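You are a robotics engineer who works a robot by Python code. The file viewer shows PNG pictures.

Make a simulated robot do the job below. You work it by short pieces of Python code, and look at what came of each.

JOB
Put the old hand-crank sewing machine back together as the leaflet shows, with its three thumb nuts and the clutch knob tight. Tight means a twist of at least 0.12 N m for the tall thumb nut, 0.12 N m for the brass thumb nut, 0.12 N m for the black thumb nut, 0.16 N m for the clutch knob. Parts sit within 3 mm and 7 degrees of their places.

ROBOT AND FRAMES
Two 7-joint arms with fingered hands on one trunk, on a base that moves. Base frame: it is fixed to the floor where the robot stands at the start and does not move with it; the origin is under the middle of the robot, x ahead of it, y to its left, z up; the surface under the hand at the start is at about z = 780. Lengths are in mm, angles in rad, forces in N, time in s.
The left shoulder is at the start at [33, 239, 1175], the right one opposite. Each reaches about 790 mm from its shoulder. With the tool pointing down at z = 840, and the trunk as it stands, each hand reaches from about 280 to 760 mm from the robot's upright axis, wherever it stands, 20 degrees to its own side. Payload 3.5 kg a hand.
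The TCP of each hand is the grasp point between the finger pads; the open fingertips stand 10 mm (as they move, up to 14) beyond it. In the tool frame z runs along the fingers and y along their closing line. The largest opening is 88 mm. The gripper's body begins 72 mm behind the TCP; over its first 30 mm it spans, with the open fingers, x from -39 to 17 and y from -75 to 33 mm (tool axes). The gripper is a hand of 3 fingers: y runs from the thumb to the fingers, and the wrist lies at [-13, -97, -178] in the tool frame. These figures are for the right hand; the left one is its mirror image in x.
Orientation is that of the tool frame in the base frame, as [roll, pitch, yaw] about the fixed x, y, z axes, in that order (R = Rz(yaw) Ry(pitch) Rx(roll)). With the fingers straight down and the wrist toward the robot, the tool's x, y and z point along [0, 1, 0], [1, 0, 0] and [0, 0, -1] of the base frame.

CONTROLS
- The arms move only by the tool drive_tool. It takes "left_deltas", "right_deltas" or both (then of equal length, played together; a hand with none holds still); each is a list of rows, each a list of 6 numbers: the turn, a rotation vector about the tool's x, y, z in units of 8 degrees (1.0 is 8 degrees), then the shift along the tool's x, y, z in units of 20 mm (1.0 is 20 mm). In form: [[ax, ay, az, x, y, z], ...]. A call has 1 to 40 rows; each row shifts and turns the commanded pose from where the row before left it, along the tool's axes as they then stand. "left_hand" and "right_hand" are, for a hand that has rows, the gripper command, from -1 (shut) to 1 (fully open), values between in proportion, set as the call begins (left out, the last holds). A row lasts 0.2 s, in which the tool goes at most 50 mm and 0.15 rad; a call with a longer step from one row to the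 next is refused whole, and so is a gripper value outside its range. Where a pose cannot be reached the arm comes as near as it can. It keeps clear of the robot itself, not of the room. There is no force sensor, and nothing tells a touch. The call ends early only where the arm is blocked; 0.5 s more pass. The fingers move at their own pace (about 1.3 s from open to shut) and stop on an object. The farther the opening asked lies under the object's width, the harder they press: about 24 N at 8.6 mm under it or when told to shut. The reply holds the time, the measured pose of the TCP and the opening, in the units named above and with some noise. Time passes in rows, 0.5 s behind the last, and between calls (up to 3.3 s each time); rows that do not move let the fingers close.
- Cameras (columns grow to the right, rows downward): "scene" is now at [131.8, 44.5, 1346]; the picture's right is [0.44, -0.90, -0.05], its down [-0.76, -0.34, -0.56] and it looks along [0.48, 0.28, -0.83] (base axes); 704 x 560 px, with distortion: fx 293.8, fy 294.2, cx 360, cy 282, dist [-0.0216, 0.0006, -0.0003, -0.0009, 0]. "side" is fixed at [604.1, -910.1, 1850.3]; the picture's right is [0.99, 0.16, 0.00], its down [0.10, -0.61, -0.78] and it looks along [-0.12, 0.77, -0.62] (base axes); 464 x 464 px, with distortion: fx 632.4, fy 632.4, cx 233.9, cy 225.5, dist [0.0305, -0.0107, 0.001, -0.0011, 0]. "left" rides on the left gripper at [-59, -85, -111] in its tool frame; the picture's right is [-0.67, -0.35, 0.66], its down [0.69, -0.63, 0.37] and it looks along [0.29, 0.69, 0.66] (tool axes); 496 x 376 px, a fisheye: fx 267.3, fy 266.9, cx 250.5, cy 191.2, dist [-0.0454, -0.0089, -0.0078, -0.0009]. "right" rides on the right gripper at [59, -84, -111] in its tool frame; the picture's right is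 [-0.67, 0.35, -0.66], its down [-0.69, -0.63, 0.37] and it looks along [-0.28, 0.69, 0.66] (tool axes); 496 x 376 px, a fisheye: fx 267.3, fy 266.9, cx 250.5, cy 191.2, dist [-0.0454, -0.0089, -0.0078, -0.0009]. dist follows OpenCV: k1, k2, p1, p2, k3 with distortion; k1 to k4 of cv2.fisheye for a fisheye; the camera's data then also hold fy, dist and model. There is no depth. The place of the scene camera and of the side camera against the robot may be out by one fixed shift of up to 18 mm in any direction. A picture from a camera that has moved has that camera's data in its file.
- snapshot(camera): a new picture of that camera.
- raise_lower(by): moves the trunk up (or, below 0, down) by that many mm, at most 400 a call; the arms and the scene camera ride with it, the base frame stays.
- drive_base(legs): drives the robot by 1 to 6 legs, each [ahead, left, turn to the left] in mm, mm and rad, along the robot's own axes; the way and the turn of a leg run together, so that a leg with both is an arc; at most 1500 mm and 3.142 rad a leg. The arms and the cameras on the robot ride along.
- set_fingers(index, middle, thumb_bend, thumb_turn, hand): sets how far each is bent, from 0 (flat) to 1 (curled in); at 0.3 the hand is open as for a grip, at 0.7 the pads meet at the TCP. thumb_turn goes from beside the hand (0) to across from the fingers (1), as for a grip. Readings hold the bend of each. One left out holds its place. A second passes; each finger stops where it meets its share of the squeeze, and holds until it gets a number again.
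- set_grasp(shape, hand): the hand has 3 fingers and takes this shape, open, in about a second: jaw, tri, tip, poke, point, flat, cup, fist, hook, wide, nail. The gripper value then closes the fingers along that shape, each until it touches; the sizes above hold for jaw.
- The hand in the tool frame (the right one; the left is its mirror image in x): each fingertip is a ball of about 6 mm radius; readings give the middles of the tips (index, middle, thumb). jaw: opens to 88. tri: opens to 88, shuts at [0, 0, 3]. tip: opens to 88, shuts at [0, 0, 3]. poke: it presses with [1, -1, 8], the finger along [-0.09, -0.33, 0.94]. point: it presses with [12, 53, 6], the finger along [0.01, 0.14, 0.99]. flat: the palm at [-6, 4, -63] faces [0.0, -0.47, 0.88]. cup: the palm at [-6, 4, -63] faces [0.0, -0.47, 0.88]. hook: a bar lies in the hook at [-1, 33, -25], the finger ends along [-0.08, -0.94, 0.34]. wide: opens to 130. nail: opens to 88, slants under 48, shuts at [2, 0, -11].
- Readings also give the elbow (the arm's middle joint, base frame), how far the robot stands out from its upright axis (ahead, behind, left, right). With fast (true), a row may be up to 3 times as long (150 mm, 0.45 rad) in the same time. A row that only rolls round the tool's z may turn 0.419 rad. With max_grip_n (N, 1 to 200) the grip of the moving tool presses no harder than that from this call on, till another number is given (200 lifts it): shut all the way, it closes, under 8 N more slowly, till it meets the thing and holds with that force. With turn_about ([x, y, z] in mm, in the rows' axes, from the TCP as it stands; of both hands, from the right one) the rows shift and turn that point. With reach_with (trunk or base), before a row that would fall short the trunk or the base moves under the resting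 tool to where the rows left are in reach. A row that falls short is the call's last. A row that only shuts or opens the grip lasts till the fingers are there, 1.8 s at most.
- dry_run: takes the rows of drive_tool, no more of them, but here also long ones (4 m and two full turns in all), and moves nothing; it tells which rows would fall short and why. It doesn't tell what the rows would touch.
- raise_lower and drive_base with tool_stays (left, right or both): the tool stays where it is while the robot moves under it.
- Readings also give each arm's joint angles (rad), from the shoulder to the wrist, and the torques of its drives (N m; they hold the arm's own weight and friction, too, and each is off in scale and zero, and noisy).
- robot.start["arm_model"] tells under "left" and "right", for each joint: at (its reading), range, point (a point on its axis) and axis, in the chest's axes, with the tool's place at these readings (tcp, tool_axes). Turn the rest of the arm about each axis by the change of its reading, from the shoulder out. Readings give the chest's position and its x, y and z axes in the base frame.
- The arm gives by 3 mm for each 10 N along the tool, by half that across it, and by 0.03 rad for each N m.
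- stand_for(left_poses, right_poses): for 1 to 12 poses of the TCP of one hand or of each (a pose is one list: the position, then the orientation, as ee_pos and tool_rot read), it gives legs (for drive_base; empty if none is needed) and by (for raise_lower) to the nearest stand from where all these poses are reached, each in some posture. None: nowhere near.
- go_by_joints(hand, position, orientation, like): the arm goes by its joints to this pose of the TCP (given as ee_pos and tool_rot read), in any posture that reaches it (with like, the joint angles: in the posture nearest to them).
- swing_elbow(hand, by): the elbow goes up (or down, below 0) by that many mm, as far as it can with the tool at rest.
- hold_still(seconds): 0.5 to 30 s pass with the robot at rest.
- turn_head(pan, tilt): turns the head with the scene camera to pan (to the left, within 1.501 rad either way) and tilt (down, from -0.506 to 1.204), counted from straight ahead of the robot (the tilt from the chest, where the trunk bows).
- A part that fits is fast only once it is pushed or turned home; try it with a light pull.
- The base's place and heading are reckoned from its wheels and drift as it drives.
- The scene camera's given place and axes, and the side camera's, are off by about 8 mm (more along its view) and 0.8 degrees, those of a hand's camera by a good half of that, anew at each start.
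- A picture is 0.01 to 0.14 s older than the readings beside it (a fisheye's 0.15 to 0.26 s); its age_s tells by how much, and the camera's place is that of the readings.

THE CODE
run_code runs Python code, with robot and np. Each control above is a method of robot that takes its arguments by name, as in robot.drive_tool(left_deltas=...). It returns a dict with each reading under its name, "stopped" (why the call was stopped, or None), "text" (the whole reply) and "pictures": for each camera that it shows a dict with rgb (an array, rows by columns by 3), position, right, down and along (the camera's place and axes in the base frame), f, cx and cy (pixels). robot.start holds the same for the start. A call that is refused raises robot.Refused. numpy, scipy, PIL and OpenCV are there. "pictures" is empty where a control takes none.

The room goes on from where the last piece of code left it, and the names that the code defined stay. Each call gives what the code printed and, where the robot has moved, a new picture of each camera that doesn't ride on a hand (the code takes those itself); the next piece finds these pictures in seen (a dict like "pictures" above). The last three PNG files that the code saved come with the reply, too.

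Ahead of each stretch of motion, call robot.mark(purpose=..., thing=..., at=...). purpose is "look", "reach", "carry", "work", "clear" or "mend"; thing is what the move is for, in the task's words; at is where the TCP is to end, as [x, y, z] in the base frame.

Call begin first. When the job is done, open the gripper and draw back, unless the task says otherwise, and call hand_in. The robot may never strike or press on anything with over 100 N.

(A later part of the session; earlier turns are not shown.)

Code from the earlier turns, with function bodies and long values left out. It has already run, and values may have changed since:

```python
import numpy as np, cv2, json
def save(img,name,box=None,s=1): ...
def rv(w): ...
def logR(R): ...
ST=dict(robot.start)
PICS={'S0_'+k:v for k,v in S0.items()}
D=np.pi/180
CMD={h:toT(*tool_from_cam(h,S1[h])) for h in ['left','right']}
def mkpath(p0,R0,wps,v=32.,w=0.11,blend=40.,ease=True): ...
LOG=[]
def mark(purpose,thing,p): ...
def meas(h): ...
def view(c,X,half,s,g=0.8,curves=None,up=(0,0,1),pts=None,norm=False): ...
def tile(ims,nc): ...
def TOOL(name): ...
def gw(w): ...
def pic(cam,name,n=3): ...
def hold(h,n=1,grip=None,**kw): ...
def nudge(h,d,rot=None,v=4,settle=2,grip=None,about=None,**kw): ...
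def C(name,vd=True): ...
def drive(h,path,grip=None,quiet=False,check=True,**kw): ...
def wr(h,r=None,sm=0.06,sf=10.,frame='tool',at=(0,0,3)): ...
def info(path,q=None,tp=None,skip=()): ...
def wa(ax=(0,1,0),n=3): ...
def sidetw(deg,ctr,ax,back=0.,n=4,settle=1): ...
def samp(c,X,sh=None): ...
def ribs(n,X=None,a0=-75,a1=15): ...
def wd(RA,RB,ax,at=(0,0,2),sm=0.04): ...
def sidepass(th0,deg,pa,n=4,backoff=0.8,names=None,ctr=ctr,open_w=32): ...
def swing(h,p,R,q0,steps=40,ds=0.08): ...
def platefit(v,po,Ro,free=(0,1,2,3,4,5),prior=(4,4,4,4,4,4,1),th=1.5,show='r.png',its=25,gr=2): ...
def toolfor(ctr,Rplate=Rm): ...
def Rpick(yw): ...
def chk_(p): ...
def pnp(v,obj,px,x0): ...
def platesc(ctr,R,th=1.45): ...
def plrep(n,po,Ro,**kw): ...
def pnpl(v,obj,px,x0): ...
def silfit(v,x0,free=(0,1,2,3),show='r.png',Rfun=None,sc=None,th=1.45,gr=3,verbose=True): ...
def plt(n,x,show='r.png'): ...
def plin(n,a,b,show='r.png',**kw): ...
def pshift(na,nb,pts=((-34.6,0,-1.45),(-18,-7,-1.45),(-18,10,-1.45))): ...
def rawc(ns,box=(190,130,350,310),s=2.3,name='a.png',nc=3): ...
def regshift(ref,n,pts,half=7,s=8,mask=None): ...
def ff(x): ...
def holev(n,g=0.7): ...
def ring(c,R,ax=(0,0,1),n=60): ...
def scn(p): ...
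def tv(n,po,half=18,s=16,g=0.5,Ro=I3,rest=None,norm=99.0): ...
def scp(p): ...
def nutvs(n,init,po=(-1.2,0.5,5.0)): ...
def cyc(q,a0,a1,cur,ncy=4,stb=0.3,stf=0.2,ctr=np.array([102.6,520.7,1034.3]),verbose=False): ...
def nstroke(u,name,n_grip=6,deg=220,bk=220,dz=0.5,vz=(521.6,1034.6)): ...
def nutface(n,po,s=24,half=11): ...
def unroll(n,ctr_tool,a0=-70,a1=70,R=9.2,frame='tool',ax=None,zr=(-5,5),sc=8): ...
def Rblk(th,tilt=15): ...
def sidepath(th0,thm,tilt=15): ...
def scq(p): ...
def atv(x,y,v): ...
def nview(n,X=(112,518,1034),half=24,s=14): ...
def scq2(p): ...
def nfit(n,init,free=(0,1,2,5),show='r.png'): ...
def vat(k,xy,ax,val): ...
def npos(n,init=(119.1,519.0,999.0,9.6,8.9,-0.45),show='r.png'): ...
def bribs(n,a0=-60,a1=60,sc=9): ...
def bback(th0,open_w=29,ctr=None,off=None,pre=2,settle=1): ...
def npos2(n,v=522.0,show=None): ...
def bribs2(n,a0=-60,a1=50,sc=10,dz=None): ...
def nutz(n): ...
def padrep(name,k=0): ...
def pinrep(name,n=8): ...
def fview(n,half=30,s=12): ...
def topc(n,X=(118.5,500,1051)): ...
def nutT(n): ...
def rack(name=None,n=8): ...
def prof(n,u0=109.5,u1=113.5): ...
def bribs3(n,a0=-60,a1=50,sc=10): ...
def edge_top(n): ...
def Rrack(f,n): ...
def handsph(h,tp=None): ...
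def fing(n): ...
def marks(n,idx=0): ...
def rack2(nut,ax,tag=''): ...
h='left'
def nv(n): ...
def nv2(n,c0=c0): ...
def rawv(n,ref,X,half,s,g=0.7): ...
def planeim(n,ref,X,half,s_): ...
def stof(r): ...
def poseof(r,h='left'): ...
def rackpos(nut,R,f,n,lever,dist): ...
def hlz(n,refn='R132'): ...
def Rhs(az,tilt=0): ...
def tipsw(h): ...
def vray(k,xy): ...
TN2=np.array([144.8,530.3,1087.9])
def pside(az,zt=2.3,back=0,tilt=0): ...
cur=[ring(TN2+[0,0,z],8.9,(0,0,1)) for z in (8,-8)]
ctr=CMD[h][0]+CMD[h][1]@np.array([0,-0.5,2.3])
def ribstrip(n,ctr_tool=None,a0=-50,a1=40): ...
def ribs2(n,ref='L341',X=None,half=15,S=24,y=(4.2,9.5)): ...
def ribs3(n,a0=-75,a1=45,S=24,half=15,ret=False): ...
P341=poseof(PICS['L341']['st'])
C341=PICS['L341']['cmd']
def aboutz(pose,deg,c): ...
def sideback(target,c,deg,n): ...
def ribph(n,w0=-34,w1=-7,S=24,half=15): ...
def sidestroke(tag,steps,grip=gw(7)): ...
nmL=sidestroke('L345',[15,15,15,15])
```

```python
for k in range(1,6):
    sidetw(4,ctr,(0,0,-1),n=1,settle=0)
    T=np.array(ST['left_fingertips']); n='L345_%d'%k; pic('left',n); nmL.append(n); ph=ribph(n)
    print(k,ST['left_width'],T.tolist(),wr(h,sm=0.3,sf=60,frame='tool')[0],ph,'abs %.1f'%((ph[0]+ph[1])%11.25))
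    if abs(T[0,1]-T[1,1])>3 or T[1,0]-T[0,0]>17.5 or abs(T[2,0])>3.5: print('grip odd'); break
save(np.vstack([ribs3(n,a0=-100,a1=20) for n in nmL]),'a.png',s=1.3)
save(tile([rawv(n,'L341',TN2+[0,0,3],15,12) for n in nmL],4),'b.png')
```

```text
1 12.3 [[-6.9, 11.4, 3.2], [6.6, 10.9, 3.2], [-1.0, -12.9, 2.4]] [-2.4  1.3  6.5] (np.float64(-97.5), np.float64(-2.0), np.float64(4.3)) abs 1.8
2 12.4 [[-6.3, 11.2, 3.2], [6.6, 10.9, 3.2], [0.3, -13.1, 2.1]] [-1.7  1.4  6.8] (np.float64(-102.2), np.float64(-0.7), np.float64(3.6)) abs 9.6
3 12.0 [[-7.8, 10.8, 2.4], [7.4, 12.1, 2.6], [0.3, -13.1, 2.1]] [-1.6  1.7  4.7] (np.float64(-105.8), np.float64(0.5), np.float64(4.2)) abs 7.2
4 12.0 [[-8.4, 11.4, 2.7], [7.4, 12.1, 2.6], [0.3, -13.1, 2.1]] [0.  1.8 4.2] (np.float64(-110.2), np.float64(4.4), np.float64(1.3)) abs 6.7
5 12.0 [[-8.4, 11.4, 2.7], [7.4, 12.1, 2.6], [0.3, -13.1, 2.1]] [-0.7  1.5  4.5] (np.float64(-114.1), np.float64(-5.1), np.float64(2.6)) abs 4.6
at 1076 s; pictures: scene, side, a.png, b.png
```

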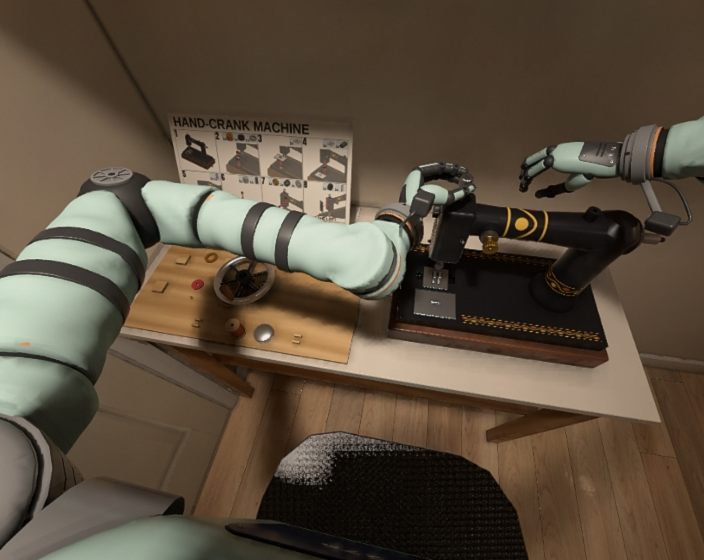

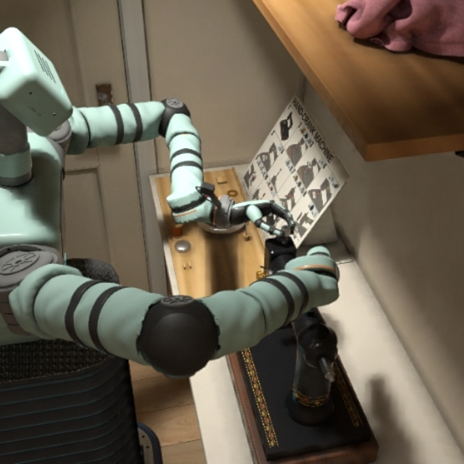

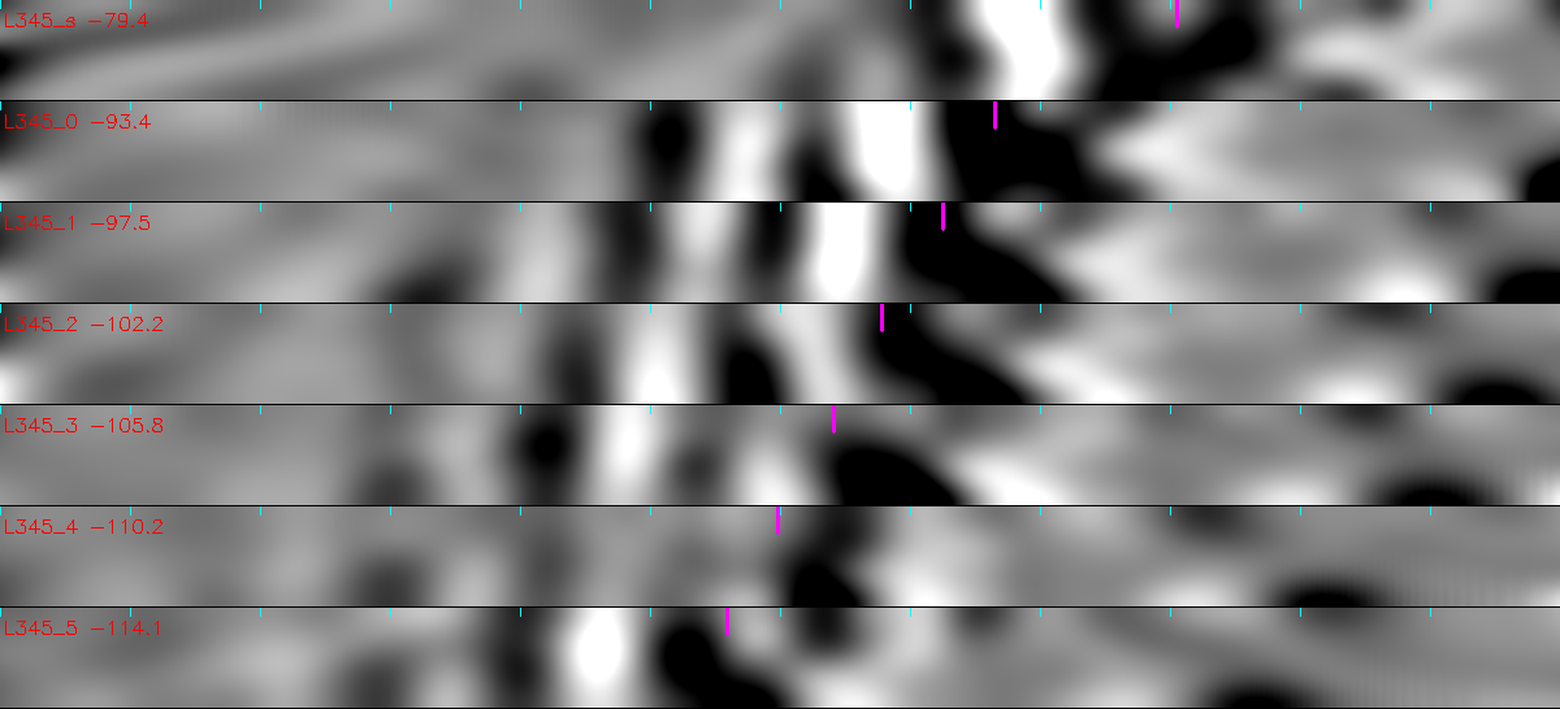

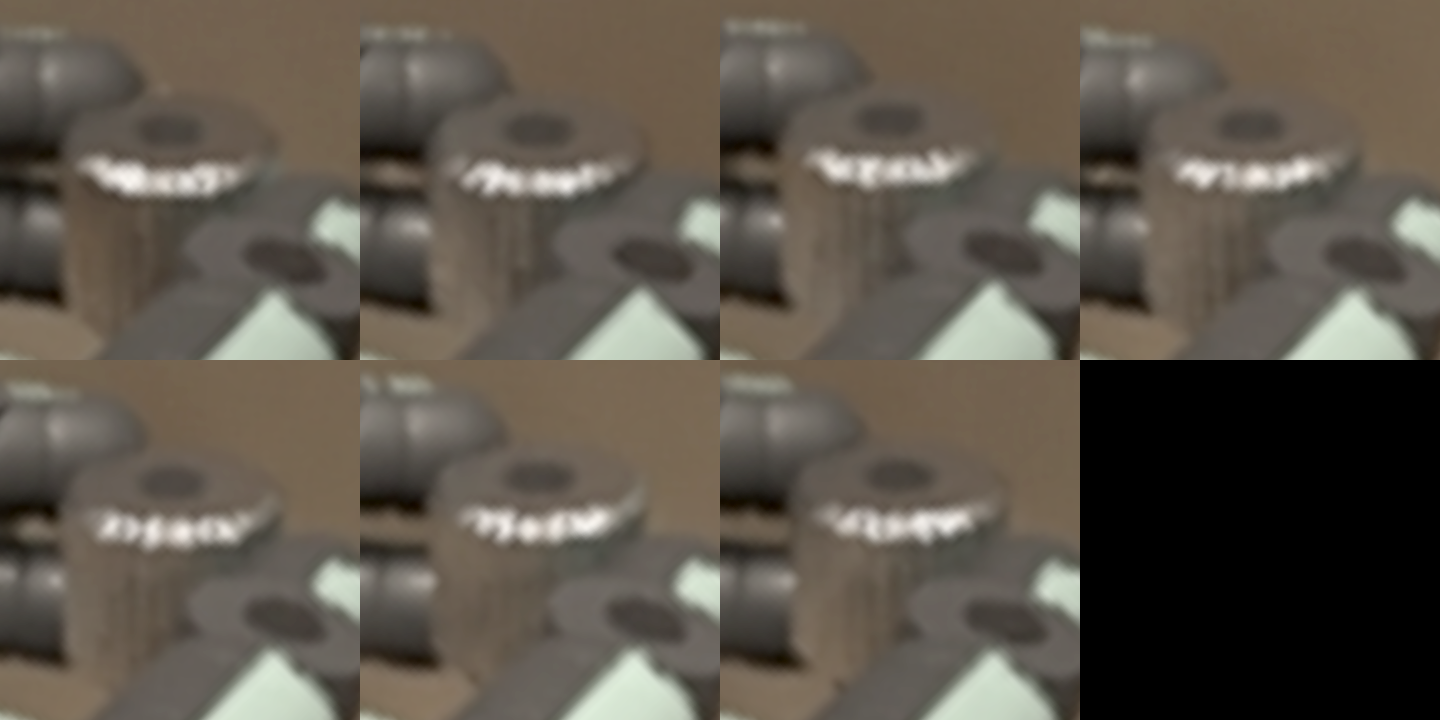

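```python
ab=[]
for k in range(6,12):
    sidetw(4,ctr,(0,0,-1),n=1,settle=0)
    T=np.array(ST['left_fingertips']); n='L345_%d'%k; pic('left',n); nmL.append(n); ph=ribph(n); ab.append((ph[0]+ph[1])%11.25)
    print(k,ST['left_width'],T.tolist(),wr(h,sm=0.3,sf=60,frame='tool')[0],ph,'abs %.1f'%ab[-1])
    if abs(T[0,1]-T[1,1])>3 or T[1,0]-T[0,0]>18 or abs(T[2,0])>3.5: print('grip odd'); break
    if len(ab)>=4 and np.ptp(np.unwrap(ab[-4:],period=11.25))<1.2: break
save(np.vstack([ribs3(n,a0=-115,a1=5) for n in nmL[4:]]),'a.png',s=1.3)
save(tile([rawv(n,'L341',TN2+[0,0,3],15,12) for n in nmL[6:]],4),'b.png')
```

```text
6 11.8 [[-8.4, 11.4, 2.7], [7.4, 12.1, 2.6], [0.3, -13.1, 2.1]] [-1.5  1.1  3.2] (np.float64(-118.2), np.float64(0.2), np.float64(3.7)) abs 5.8
7 11.8 [[-8.4, 11.4, 2.7], [7.4, 12.1, 2.6], [0.3, -12.9, 2.9]] [-0.7  1.7  4.6] (np.float64(-122.3), np.float64(1.8), np.float64(1.7)) abs 3.2
8 12.8 [[-6.3, 11.0, 3.5], [7.0, 10.7, 2.3], [0.5, -13.2, 2.1]] [1.1 2.3 3.2] (np.float64(-125.7), np.float64(-4.8), np.float64(2.4)) abs 4.5
9 12.9 [[-6.3, 11.0, 3.5], [7.0, 10.7, 2.3], [0.5, -13.2, 2.1]] [1.7 0.5 2.3] (np.float64(-130.4), np.float64(-2.6), np.float64(1.4)) abs 2.0
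10 13.0 [[-6.3, 10.7, 2.9], [7.2, 10.9, 3.0], [0.5, -13.2, 2.1]] [0.4 3.1 3.7] (np.float64(-134.2), np.float64(-4.4), np.float64(1.7)) abs 7.7
11 12.7 [[-6.3, 10.7, 2.9], [7.2, 10.9, 3.0], [0.3, -14.3, 2.7]] [1.2 2.7 2.5] (np.float64(-138.7), np.float64(-0.9), np.float64(2.3)) abs 6.7
at 1080 s; pictures: scene, side, a.png, b.png
```

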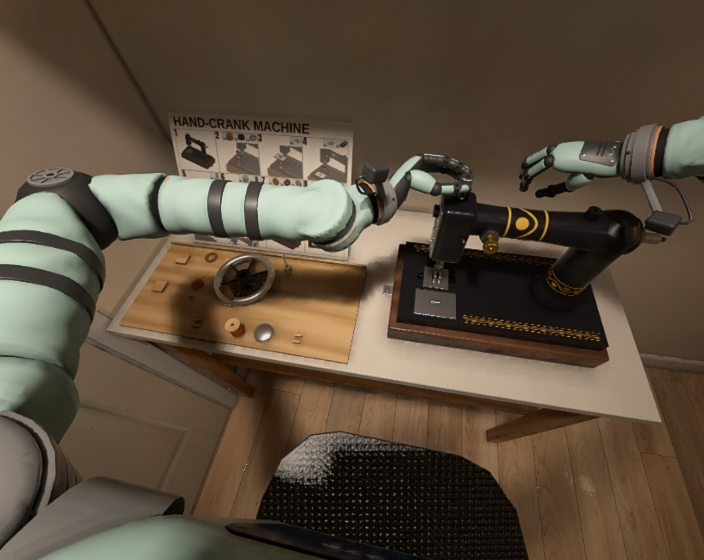

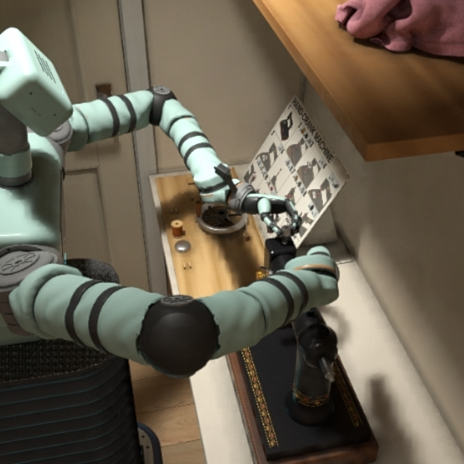

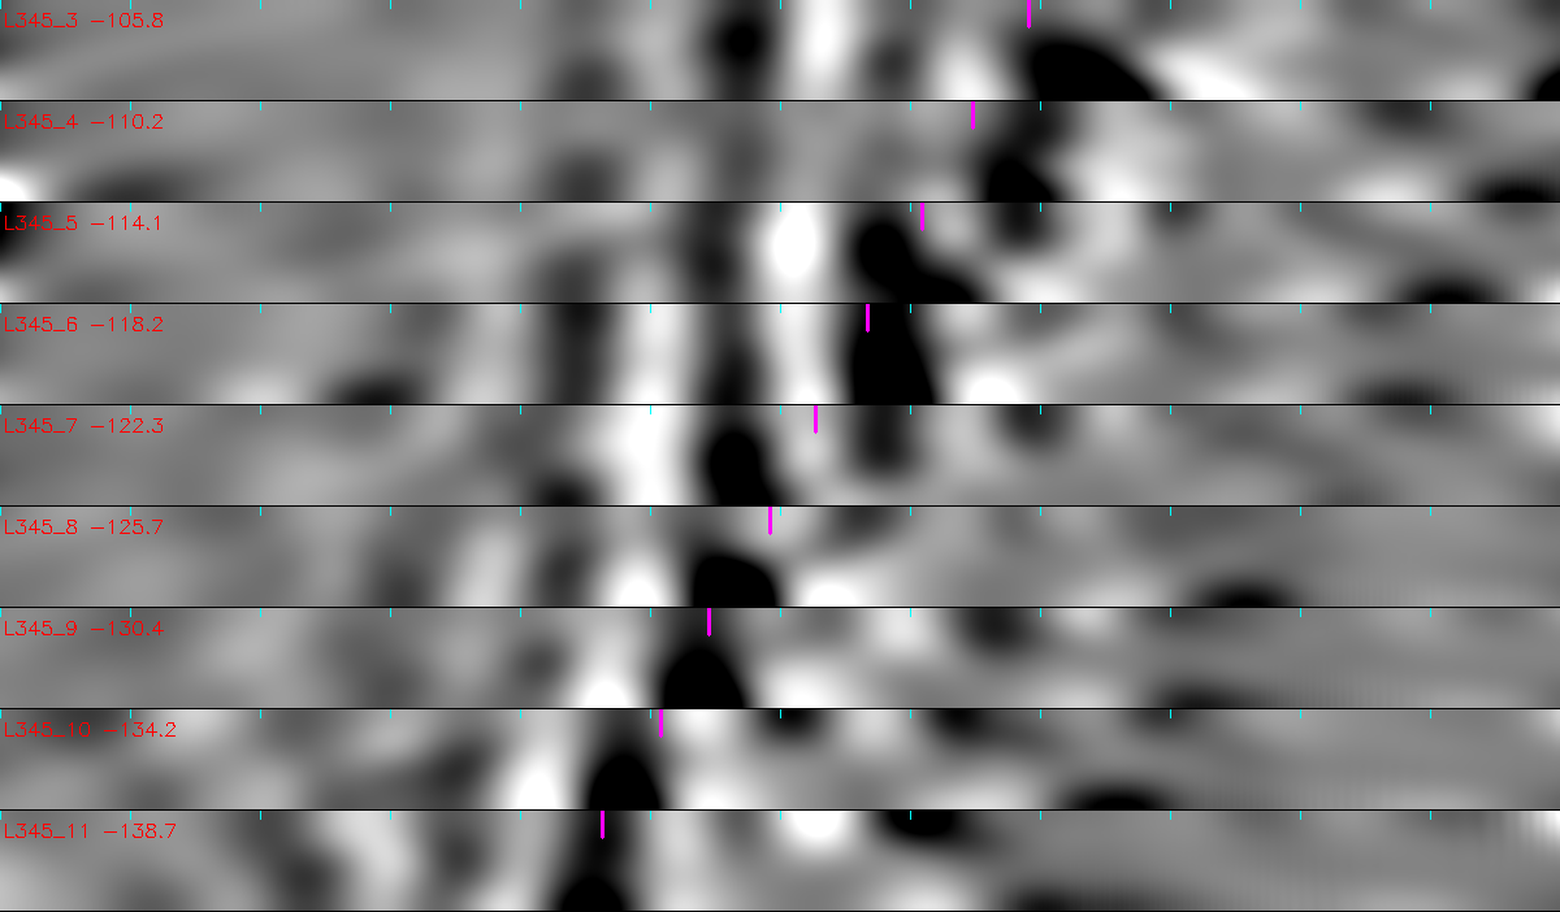

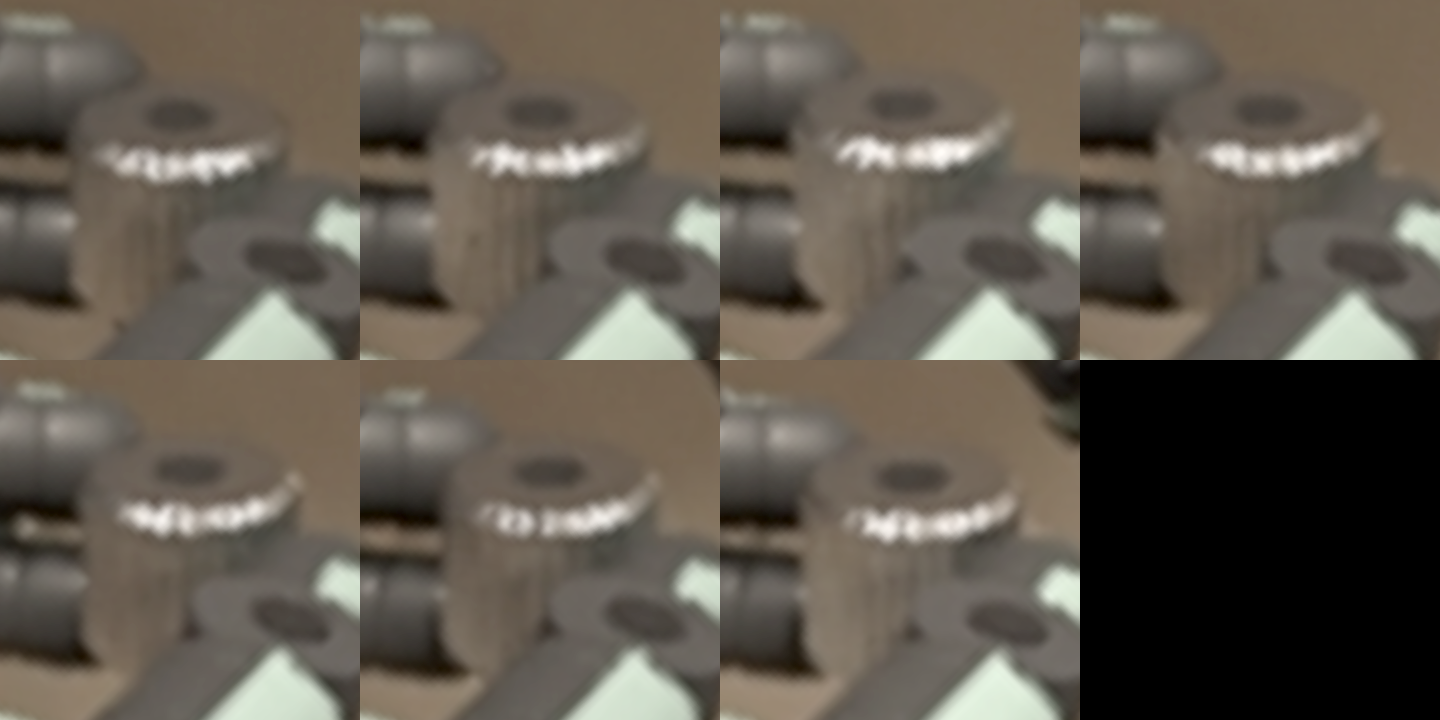

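```python
zt=CMD[h][1][:,2].copy(); zt[2]=0; zt/=np.linalg.norm(zt); pm0=meas(h)[0].copy()
def nutin(n):
    c=C(n); cf=dict(C('L341')); cf['rgb']=c['rgb']
    g=planeim(n,'L341',TN2+[0,0,8],15,24).mean(2); se=0.42
    k=np.zeros((161,241),np.float32); cv2.ellipse(k,(120,80),(105,int(115*se)),0,0,360,1,-1); cv2.ellipse(k,(120,80),(72,int(76*se)),0,0,360,0,-1); k/=k.sum()
    k2=np.zeros_like(k); cv2.ellipse(k2,(120,80),(60,int(60*se)),0,0,360,1,-1); k-=k2/k2.sum()
    sc=cv2.filter2D(np.minimum(g,np.percentile(g,85)).astype(np.float32),-1,k); sub=sc[290:420,280:470]; j,i=np.unravel_index(sub.argmax(),sub.shape); return round((i-80)/24,2),round((j-70)/24,2)
x0=nutin('L345_11'); print(x0)
mark('work','tall thumb nut',CMD[h][0]-zt*10)
nmP=['L345_11']
for k in range(6):
    nudge(h,-zt*2.2,v=4,settle=0,quiet=True); n='L346_%d'%k; pic('left',n); nmP.append(n)
    F=wr(h,sm=0.15,sf=60,frame='tool')[0]; x=nutin(n); print(k,'F',F,'moved %.1f'%((pm0-meas(h)[0])@zt),'nut in cam',x,ST['left_width'],ST['left_fingertips'])
    if F[2]>21 or x[0]-x0[0]>1.6: break
save(tile([rawv(n,'L341',TN2+[0,0,3],15,12) for n in nmP],4),'b.png')
```

```text
(np.float64(1.04), np.float64(-0.62))
0 F [-0.7  2.9  5.9] moved 0.7 nut in cam (np.float64(1.12), np.float64(-1.0)) 12.7 [[-6.3, 10.7, 2.9], [7.2, 10.9, 3.0], [0.3, -14.3, 2.7]]
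1 F [-0.   1.   3.9] moved 5.6 nut in cam (np.float64(1.96), np.float64(-1.79)) 12.8 [[-6.3, 10.7, 2.9], [7.2, 10.9, 3.0], [-0.4, -12.2, 2.4]]
2 F [ 0.7  2.1 -0.4] moved 9.4 nut in cam (np.float64(-3.33), np.float64(2.46)) 11.0 [[-6.2, 7.5, 2.9], [8.1, 10.3, 3.3], [0.3, -7.3, 1.3]]
3 F [-0.3 -1.  -3. ] moved 10.8 nut in cam (np.float64(-1.17), np.float64(-0.17)) 12.2 [[-6.6, 8.6, 2.2], [6.6, 8.0, 3.0], [-0.3, -7.4, 0.5]]
4 F [ 0.4 -0.4  0.2] moved 11.7 nut in cam (np.float64(-1.21), np.float64(-0.08)) 11.4 [[-7.1, 7.5, 2.2], [6.6, 8.0, 3.0], [-0.4, -6.2, -0.5]]
5 F [-0.6  0.2 -0.5] moved 13.2 nut in cam (np.float64(2.46), np.float64(0.54)) 9.3 [[-7.9, 8.7, 2.9], [6.6, 8.0, 3.0], [-0.6, -6.7, 1.1]]
at 1084 s; pictures: scene, side, b.png
```

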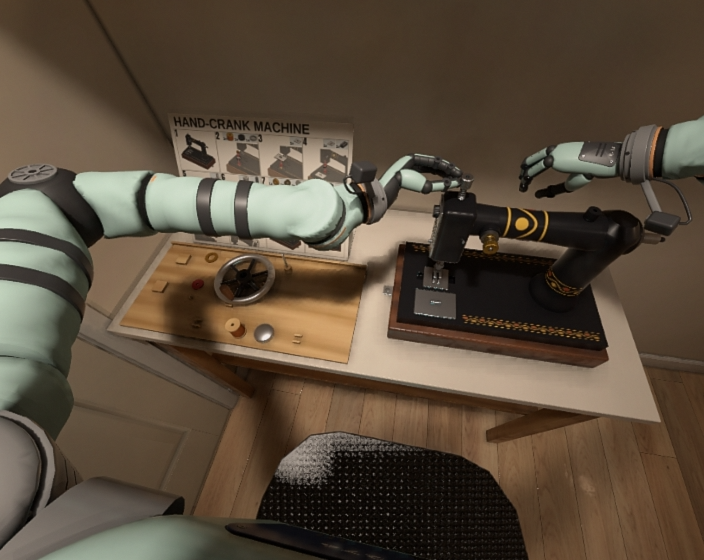

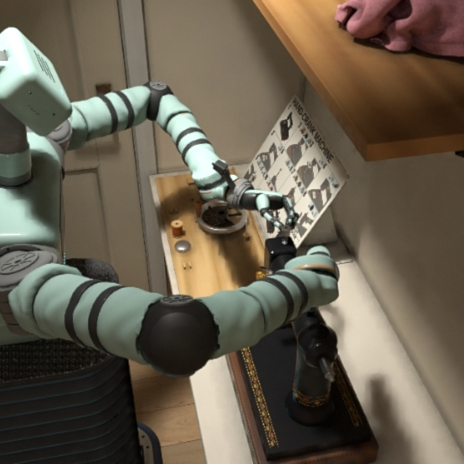

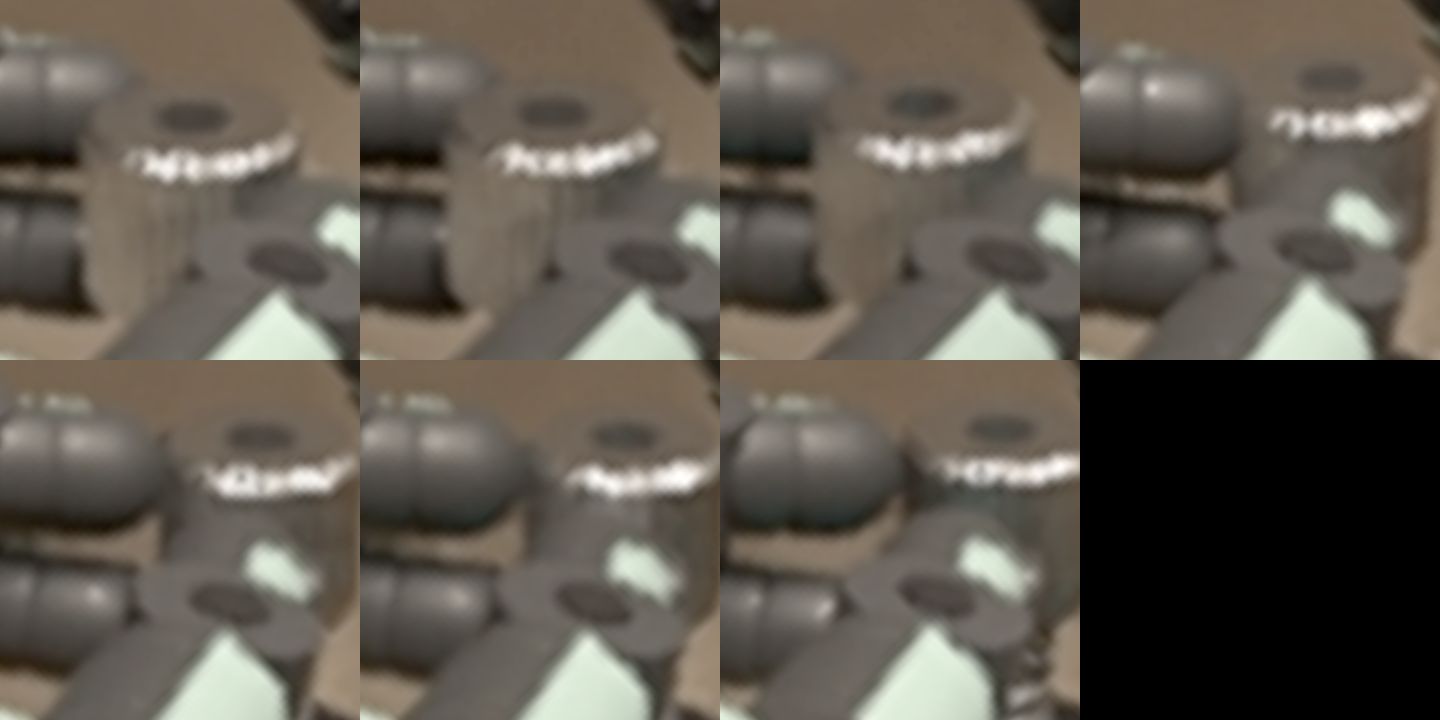

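```python
def holeray(n,S=24,half=18):
    c=C(n); X=TN2+[0,0,8]; g=planeim(n,n,X,half,S).mean(2)
    a=X-c['position']; a/=np.linalg.norm(a); ex=np.cross(a,[0,0,1.]); ex/=np.linalg.norm(ex); ey=np.cross(a,ex); se=abs(a[2])
    k=np.zeros((161,241),np.float32); cv2.ellipse(k,(120,80),(105,int(115*se)),0,0,360,1,-1); cv2.ellipse(k,(120,80),(72,int(76*se)),0,0,360,0,-1); k/=k.sum()
    k2=np.zeros_like(k); cv2.ellipse(k2,(120,80),(60,int(60*se)),0,0,360,1,-1); k-=k2/k2.sum()
    sc=cv2.filter2D(np.minimum(g,np.percentile(g,85)).astype(np.float32),-1,k); m=half*S; sub=sc[m-60:m+60,m-70:m+70]; j,i=np.unravel_index(sub.argmax(),sub.shape)
    Xc=X+ex*(i-70)/S+ey*(j-60)/S; pt,Rt_=TOOL(n); o=(c['position']-pt)@Rt_; d=(Xc-c['position'])@Rt_; return o,d/np.linalg.norm(d),Rt_
for n in ['L340','L341','L342_4','L343_5','L345_s','L345_3','L345_6','L345_9','L345_11','L346_0','L346_1']:
    o,d,Rt_=holeray(n); T=np.array(PICS[n]['st']['left_fingertips']); ym=(T[:2,1].mean()+T[2,1])/2
    out=[]
    for y in (ym-0.6,ym+0.4):
        P=o+d*(y-o[1])/d[1]; out.append((P-8*Rt_[2]).round(1).tolist())
    print(n,'tips z',T[:,2],'nut mid',out)
for hh,cmd,r in LOG[-8:]:
    print(round(r['clock'],1),cmd[0].round(1),poseof(r)[0].round(1),np.round(r['left_joint torques'],2))
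```

```text
L340 tips z [3.2 3.1 2.1] nut mid [[-0.3, -1.4, 1.2], [0.2, -0.4, 2.5]]
L341 tips z [2.8 3.  1.7] nut mid [[-0.1, -1.0, 2.2], [0.5, 0.0, 3.5]]
L342_4 tips z [2.8 3.  1.9] nut mid [[-0.7, -1.4, 1.7], [-0.1, -0.4, 3.1]]
L343_5 tips z [3.  2.9 2.1] nut mid [[-1.2, -0.8, 2.3], [-0.6, 0.2, 3.6]]
L345_s tips z [3.2 3.2 2.8] nut mid [[-0.2, -0.9, 0.3], [0.4, 0.1, 1.6]]
L345_3 tips z [2.4 2.6 2.1] nut mid [[-1.1, -1.4, 0.0], [-0.5, -0.4, 1.3]]
L345_6 tips z [2.7 2.6 2.1] nut mid [[-1.6, -1.2, 1.2], [-1.0, -0.2, 2.5]]
L345_9 tips z [3.5 2.3 2.1] nut mid [[-1.8, -1.8, 1.7], [-1.3, -0.8, 3.1]]
L345_11 tips z [2.9 3.  2.7] nut mid [[-1.5, -2.3, 1.4], [-0.9, -1.3, 2.8]]
L346_0 tips z [2.9 3.  2.7] nut mid [[-1.8, -2.3, 1.6], [-1.2, -1.3, 2.9]]
L346_1 tips z [2.9 3.  2.4] nut mid [[-1.7, -1.3, 4.3], [-1.1, -0.3, 5.7]]
1079.3 [ 144.1  528.2 1089.3] [ 142.4  531.4 1086.8] [11.75  4.42  6.63  2.21 -0.32 -0.19  0.06]
1079.9 [ 144.1  528.4 1089.3] [ 142.7  531.8 1087. ] [12.33  4.4   7.03  2.12 -0.3  -0.31  0.  ]
1080.4 [ 141.9  528.2 1089.3] [ 142.   531.6 1086.6] [11.37  6.11  6.01  1.32 -0.12 -0.07  0.02]
1081.0 [ 139.7  528.1 1089.3] [ 137.2  529.2 1087.8] [11.58  5.82  6.58  0.77 -0.13  0.03  0.04]
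1081.6 [ 137.5  528.  1089.3] [ 133.4  528.7 1086.9] [12.27  3.43  6.75  2.16 -0.21 -0.35  0.04]
1082.8 [ 135.4  527.9 1089.3] [ 132.   529.5 1086. ] [12.1   3.24  6.47  1.02 -0.18 -0.18  0.01]
1083.4 [ 133.2  527.8 1089.3] [ 131.   531.4 1086.6] [11.76  4.46  7.02  0.82 -0.21 -0.04  0.  ]
1084.1 [ 131.   527.7 1089.3] [ 129.6  529.4 1086.6] [12.16  4.03  6.06  1.18 -0.16 -0.04 -0.01]
at 1084 s; pictures: none, as the robot has not moved
```

```python
tgt=(C341[0]+C341[1][:,2]*1.0+np.array([0.3,-0.3,0.3]),C341[1])
mark('work','tall thumb nut',tgt[0])
path=[CMD[h]]*2
for k in range(1,10):
    p_,R_=aboutz(tgt,-60*(1-k/9),ctr); path.append((p_-R_[:,2]*13*max(0,1-k/8),R_))
drive(h,path+[tgt]*2,grip=gw(26),quiet=True)
print('back',meas(h)[0]-P341[0],ST['left_fingertips'],tipsw(h))
pic('left','L347'); pic('right','R150'); ph=ribph('L347'); print(ph,(ph[0]+ph[1])%11.25)
o,d,Rt_=holeray('L347'); print([(o+d*((o@Rt_[2]*0+ (z-TOOL('L347')[0][2]-o@Rt_[2])/(d@Rt_[2])))-8*Rt_[2]).round(1) for z in (1095.5,1096.5)])
save(tile([view(C('L347'),TN2,26,14,curves=cur,pts=tipsw(h)),view(C('R150'),TN2,26,14,curves=cur,pts=tipsw(h))],2),'a.png')
```

```text
back [-0.188  0.924  1.4  ] [[-8.1, 18.9, 2.8], [7.0, 20.3, 3.0], [0.5, -19.4, 3.0]] [[ 128.373  541.206 1096.959]
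 [ 126.581  540.633 1081.91 ]
 [ 161.891  522.559 1088.61 ]]
(np.float64(-79.7), np.float64(-0.3), np.float64(5.6)) 10.0
[array([1.3, 0.8, 2.2]), array([ 0.5, -0.5,  0.4])]
at 1088 s; pictures: scene, side, a.png
```

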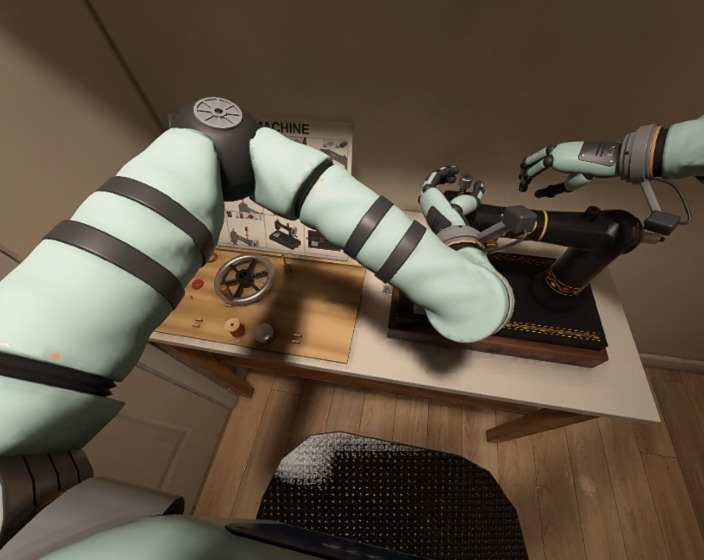

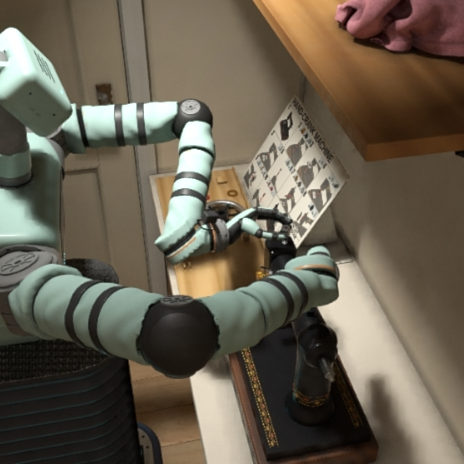

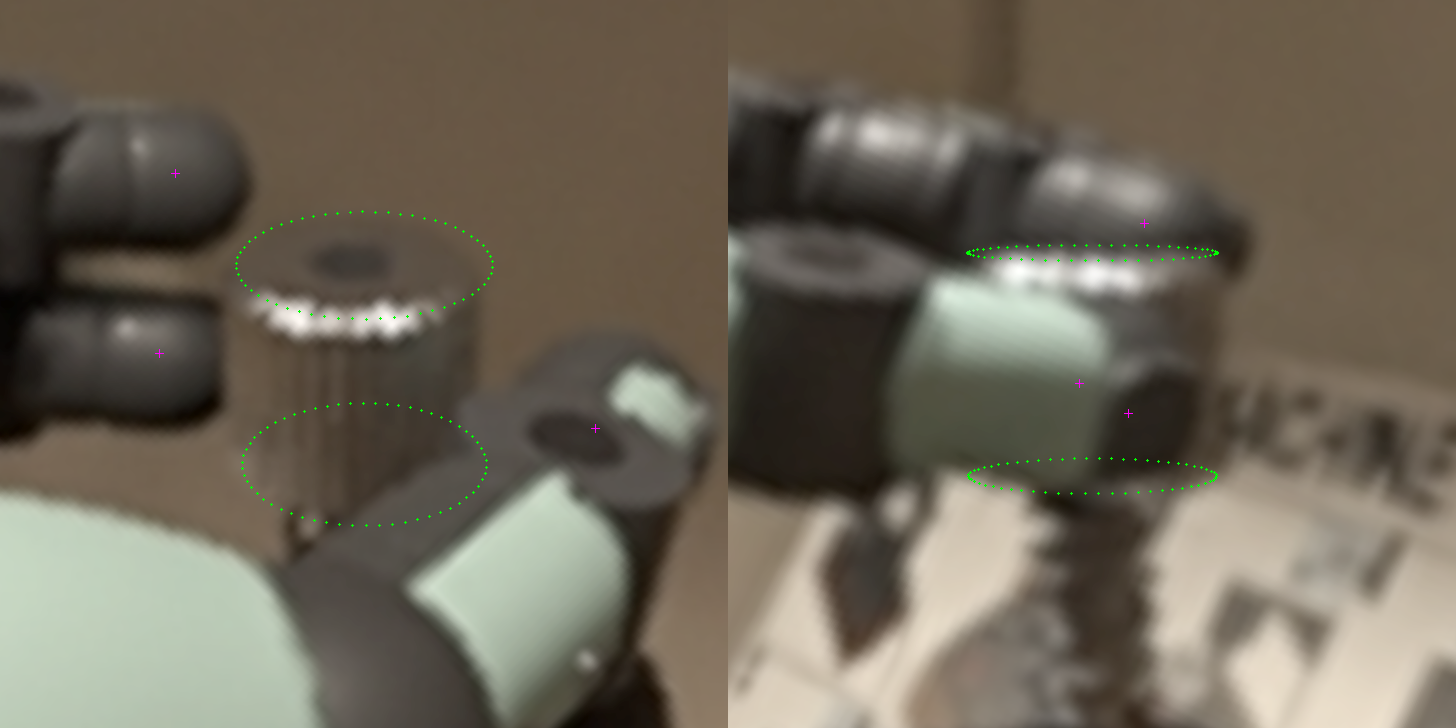

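```python
nudge(h,(0,0,-1.7),v=1.0,settle=1,grip=gw(19),quiet=True); print(ST['left_fingertips'],tipsw(h))
hold(h,3,grip=gw(9),quiet=True); print(ST['left_width'],ST['left_fingertips'],tipsw(h))
T=np.array(ST['left_fingertips'])
if abs(T[0,1]-T[1,1])<2 and T[1,0]-T[0,0]<17:
    hold(h,4,grip=-1,quiet=True); print(ST['left_width'],ST['left_fingertips'],tipsw(h),wr(h,sm=0.3,sf=60,frame='tool')[0])
pic('right','R151'); pic('left','L348'); ph=ribph('L348'); print(ph,(ph[0]+ph[1])%11.25)
save(tile([view(C('L348'),TN2,26,14,curves=cur,pts=tipsw(h)),view(C('R151'),TN2,26,14,curves=cur,pts=tipsw(h))],2),'a.png')
```

```text
[[-6.5, 15.2, 2.5], [6.4, 16.1, 3.9], [-0.2, -18.1, 1.5]] [[ 131.43   539.54  1092.346]
 [ 130.7    539.981 1079.367]
 [ 160.002  522.313 1086.309]]
14.4 [[-6.7, 10.9, 3.3], [7.5, 10.6, 3.1], [-0.7, -13.6, 2.0]] [[ 134.658  537.724 1093.86 ]
 [ 134.193  536.064 1079.76 ]
 [ 155.36   524.425 1088.161]]
12.0 [[-6.7, 10.9, 3.3], [10.3, 6.3, 1.3], [-0.9, -12.8, 2.2]] [[ 135.927  538.232 1092.86 ]
 [ 138.266  532.691 1076.187]
 [ 156.003  525.465 1087.334]] [ 1.7 -3.2  0.4]
(np.float64(-79.5), np.float64(2.3), np.float64(2.0)) 1.5499999999999972
at 1092 s; pictures: scene, side, a.png
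```

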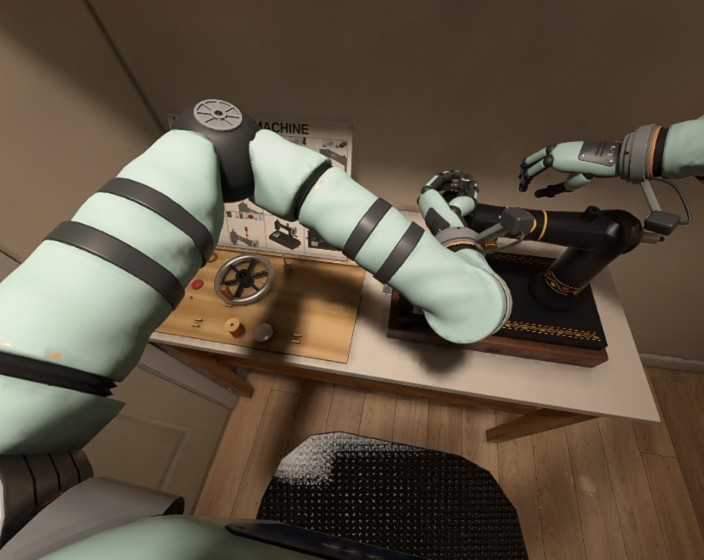

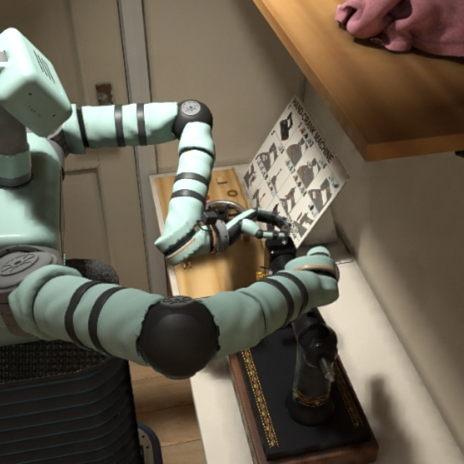

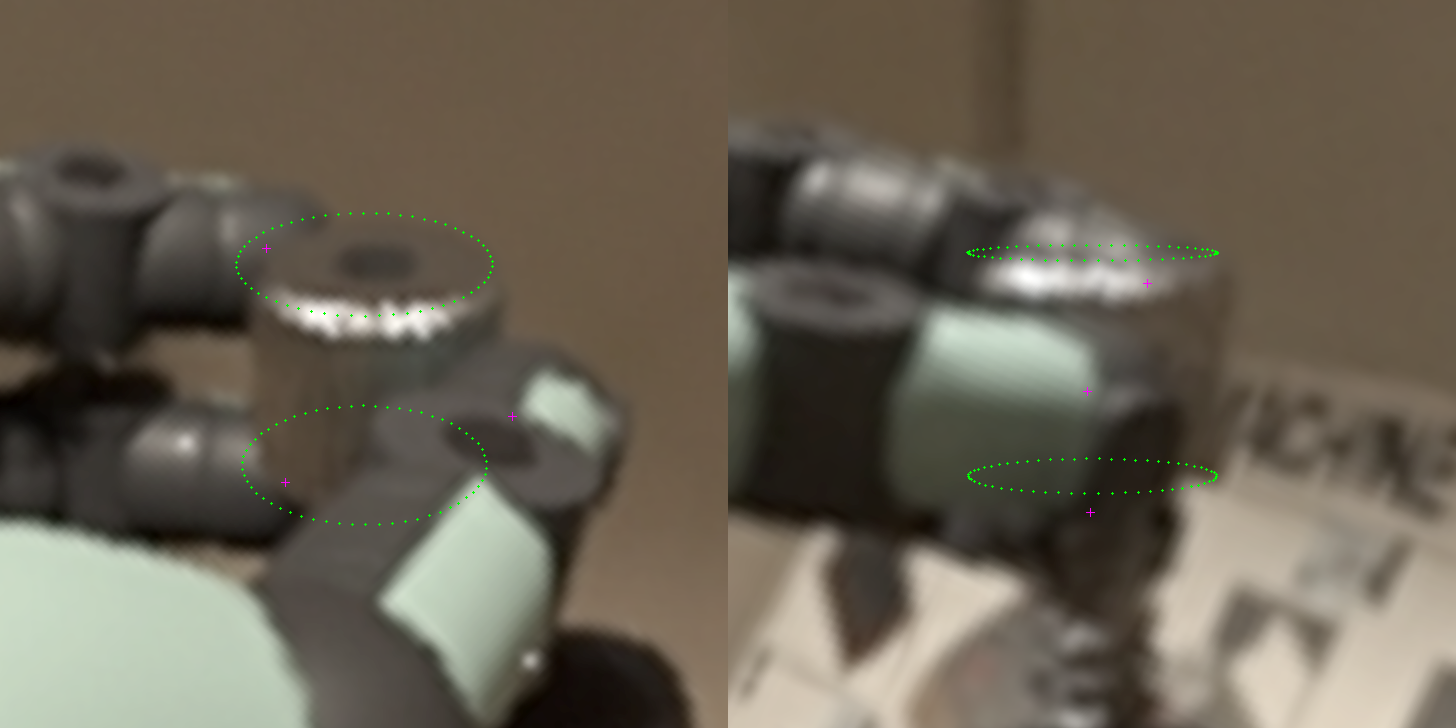

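```python
err=meas(h)[0]-CMD[h][0]; print(err)
TN2=np.array([144.8,530.4,1088.2])
p_,R_=pside(62,zt=1.8,tilt=20); E0=np.array([-1.0,2.2,-0.9]); tgt=(p_-E0,R_)
path=[CMD[h]]*3+mkpath(*CMD[h],[tgt],v=6,w=0.08); c2=TN2-E0
info(path+[aboutz(tgt,-a,c2) for a in range(2,37,2)])
drive(h,path+[tgt]*2,grip=gw(24),quiet=True)
print(meas(h)[0]-CMD[h][0],ST['left_fingertips'],tipsw(h))
pic('left','L349'); pic('right','R152')
save(tile([view(C('L349'),TN2,26,14,curves=cur,pts=tipsw(h)),view(C('R152'),TN2,26,14,curves=cur,pts=tipsw(h))],2),'a.png')
```

```text
[-2.042  2.762 -1.185]
27 ok True [ 1.2   0.69 -1.05  2.16  2.83  1.49 -0.96] mg 0.03 (row 26, q5) min|q6| 1.49 elb [-250.  350. 1090.]
[-2.401  1.46  -2.157] [[-7.6, 17.7, 3.8], [8.2, 18.8, 3.0], [-0.7, -20.5, 1.9]] [[ 129.833  541.919 1093.518]
 [ 126.071  537.049 1078.902]
 [ 161.696  520.416 1087.794]]
at 1095 s; pictures: scene, side, a.png
```

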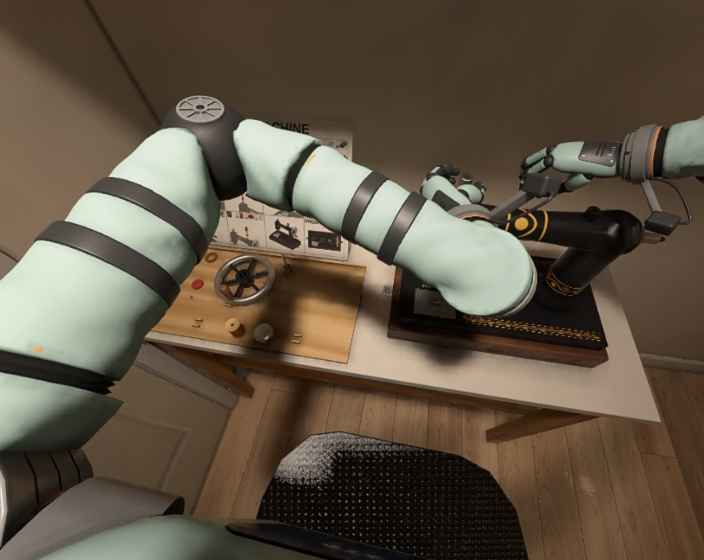

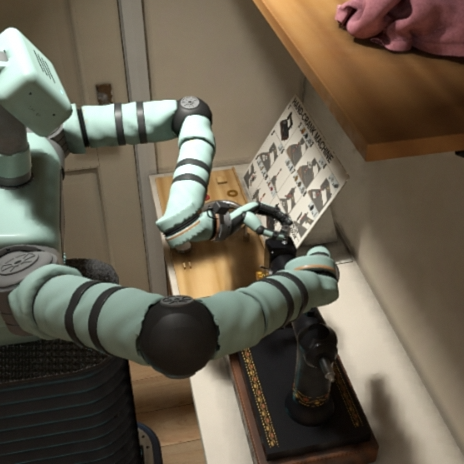

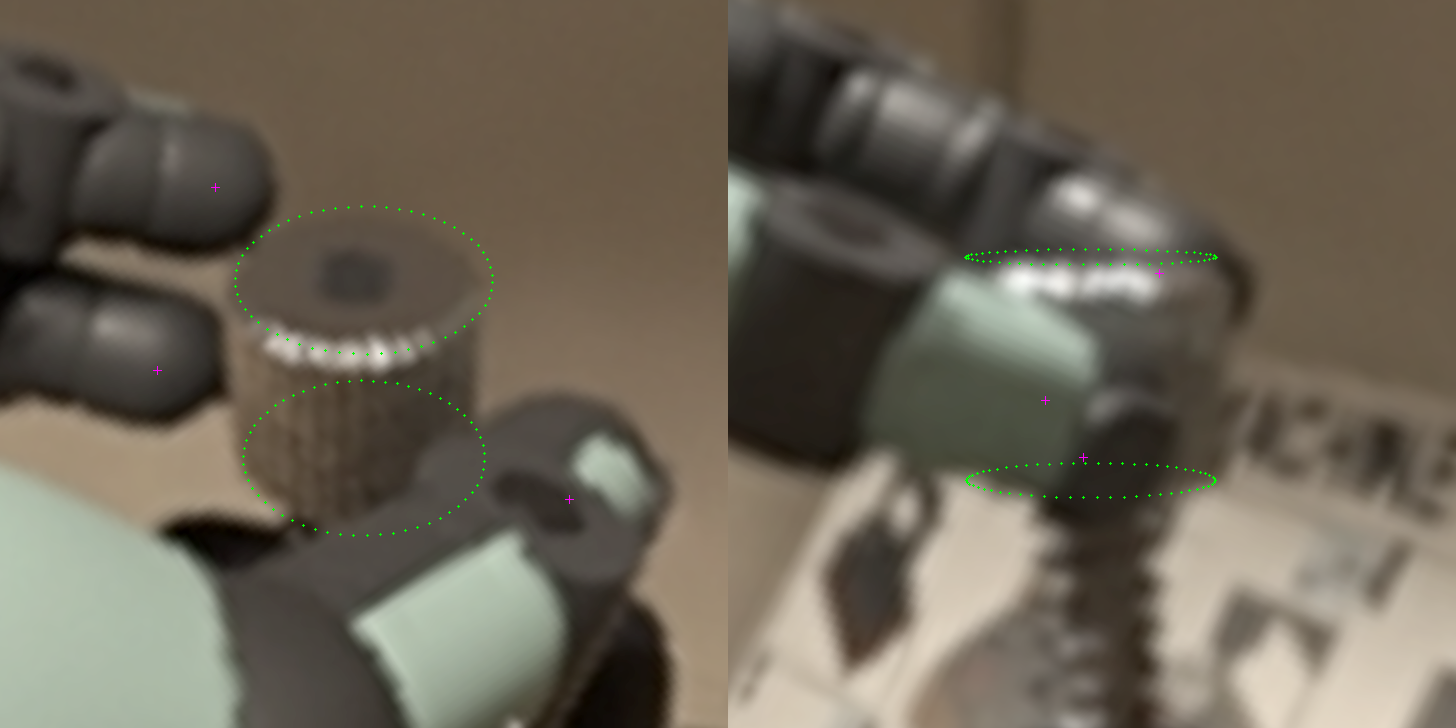

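```python
nudge(h,(-0.2,0.5,1.3),v=1.5,settle=1,grip=gw(18),quiet=True); print(ST['left_fingertips'],tipsw(h))
hold(h,3,grip=gw(9),quiet=True); print(ST['left_width'],ST['left_fingertips'],tipsw(h))
T=np.array(ST['left_fingertips'])
if abs(T[0,1]-T[1,1])<2 and T[1,0]-T[0,0]<17:
    hold(h,4,grip=-1,quiet=True); print(ST['left_width'],ST['left_fingertips'],tipsw(h),wr(h,sm=0.3,sf=60,frame='tool')[0])
pic('right','R153'); pic('left','L350'); ph=ribph('L350'); print(ph,(ph[0]+ph[1])%11.25)
save(tile([view(C('L350'),TN2,26,14,curves=cur,pts=tipsw(h)),view(C('R153'),TN2,26,14,curves=cur,pts=tipsw(h))],2),'a.png')
```

```text
[[-6.2, 11.8, 2.6], [8.1, 12.0, 1.1], [-0.2, -12.6, 0.1]] [[ 136.038  538.918 1095.047]
 [ 132.959  533.497 1082.089]
 [ 155.559  523.63  1090.27 ]]
14.4 [[-7.5, 10.3, 2.6], [7.7, 10.8, 2.1], [-0.3, -13.6, 1.9]] [[ 136.305  536.941 1095.472]
 [ 133.26   532.223 1081.33 ]
 [ 155.99   523.026 1088.958]]
12.8 [[-6.4, 11.1, 2.9], [7.8, 10.0, 2.8], [-0.3, -13.6, 1.9]] [[ 135.675  536.979 1094.635]
 [ 134.378  532.144 1081.301]
 [ 156.107  522.769 1089.258]] [-0.2 -3.1 -2.9]
(np.float64(-74.6), np.float64(-4.4), np.float64(1.7)) 11.0
at 1098 s; pictures: scene, side, a.png
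```

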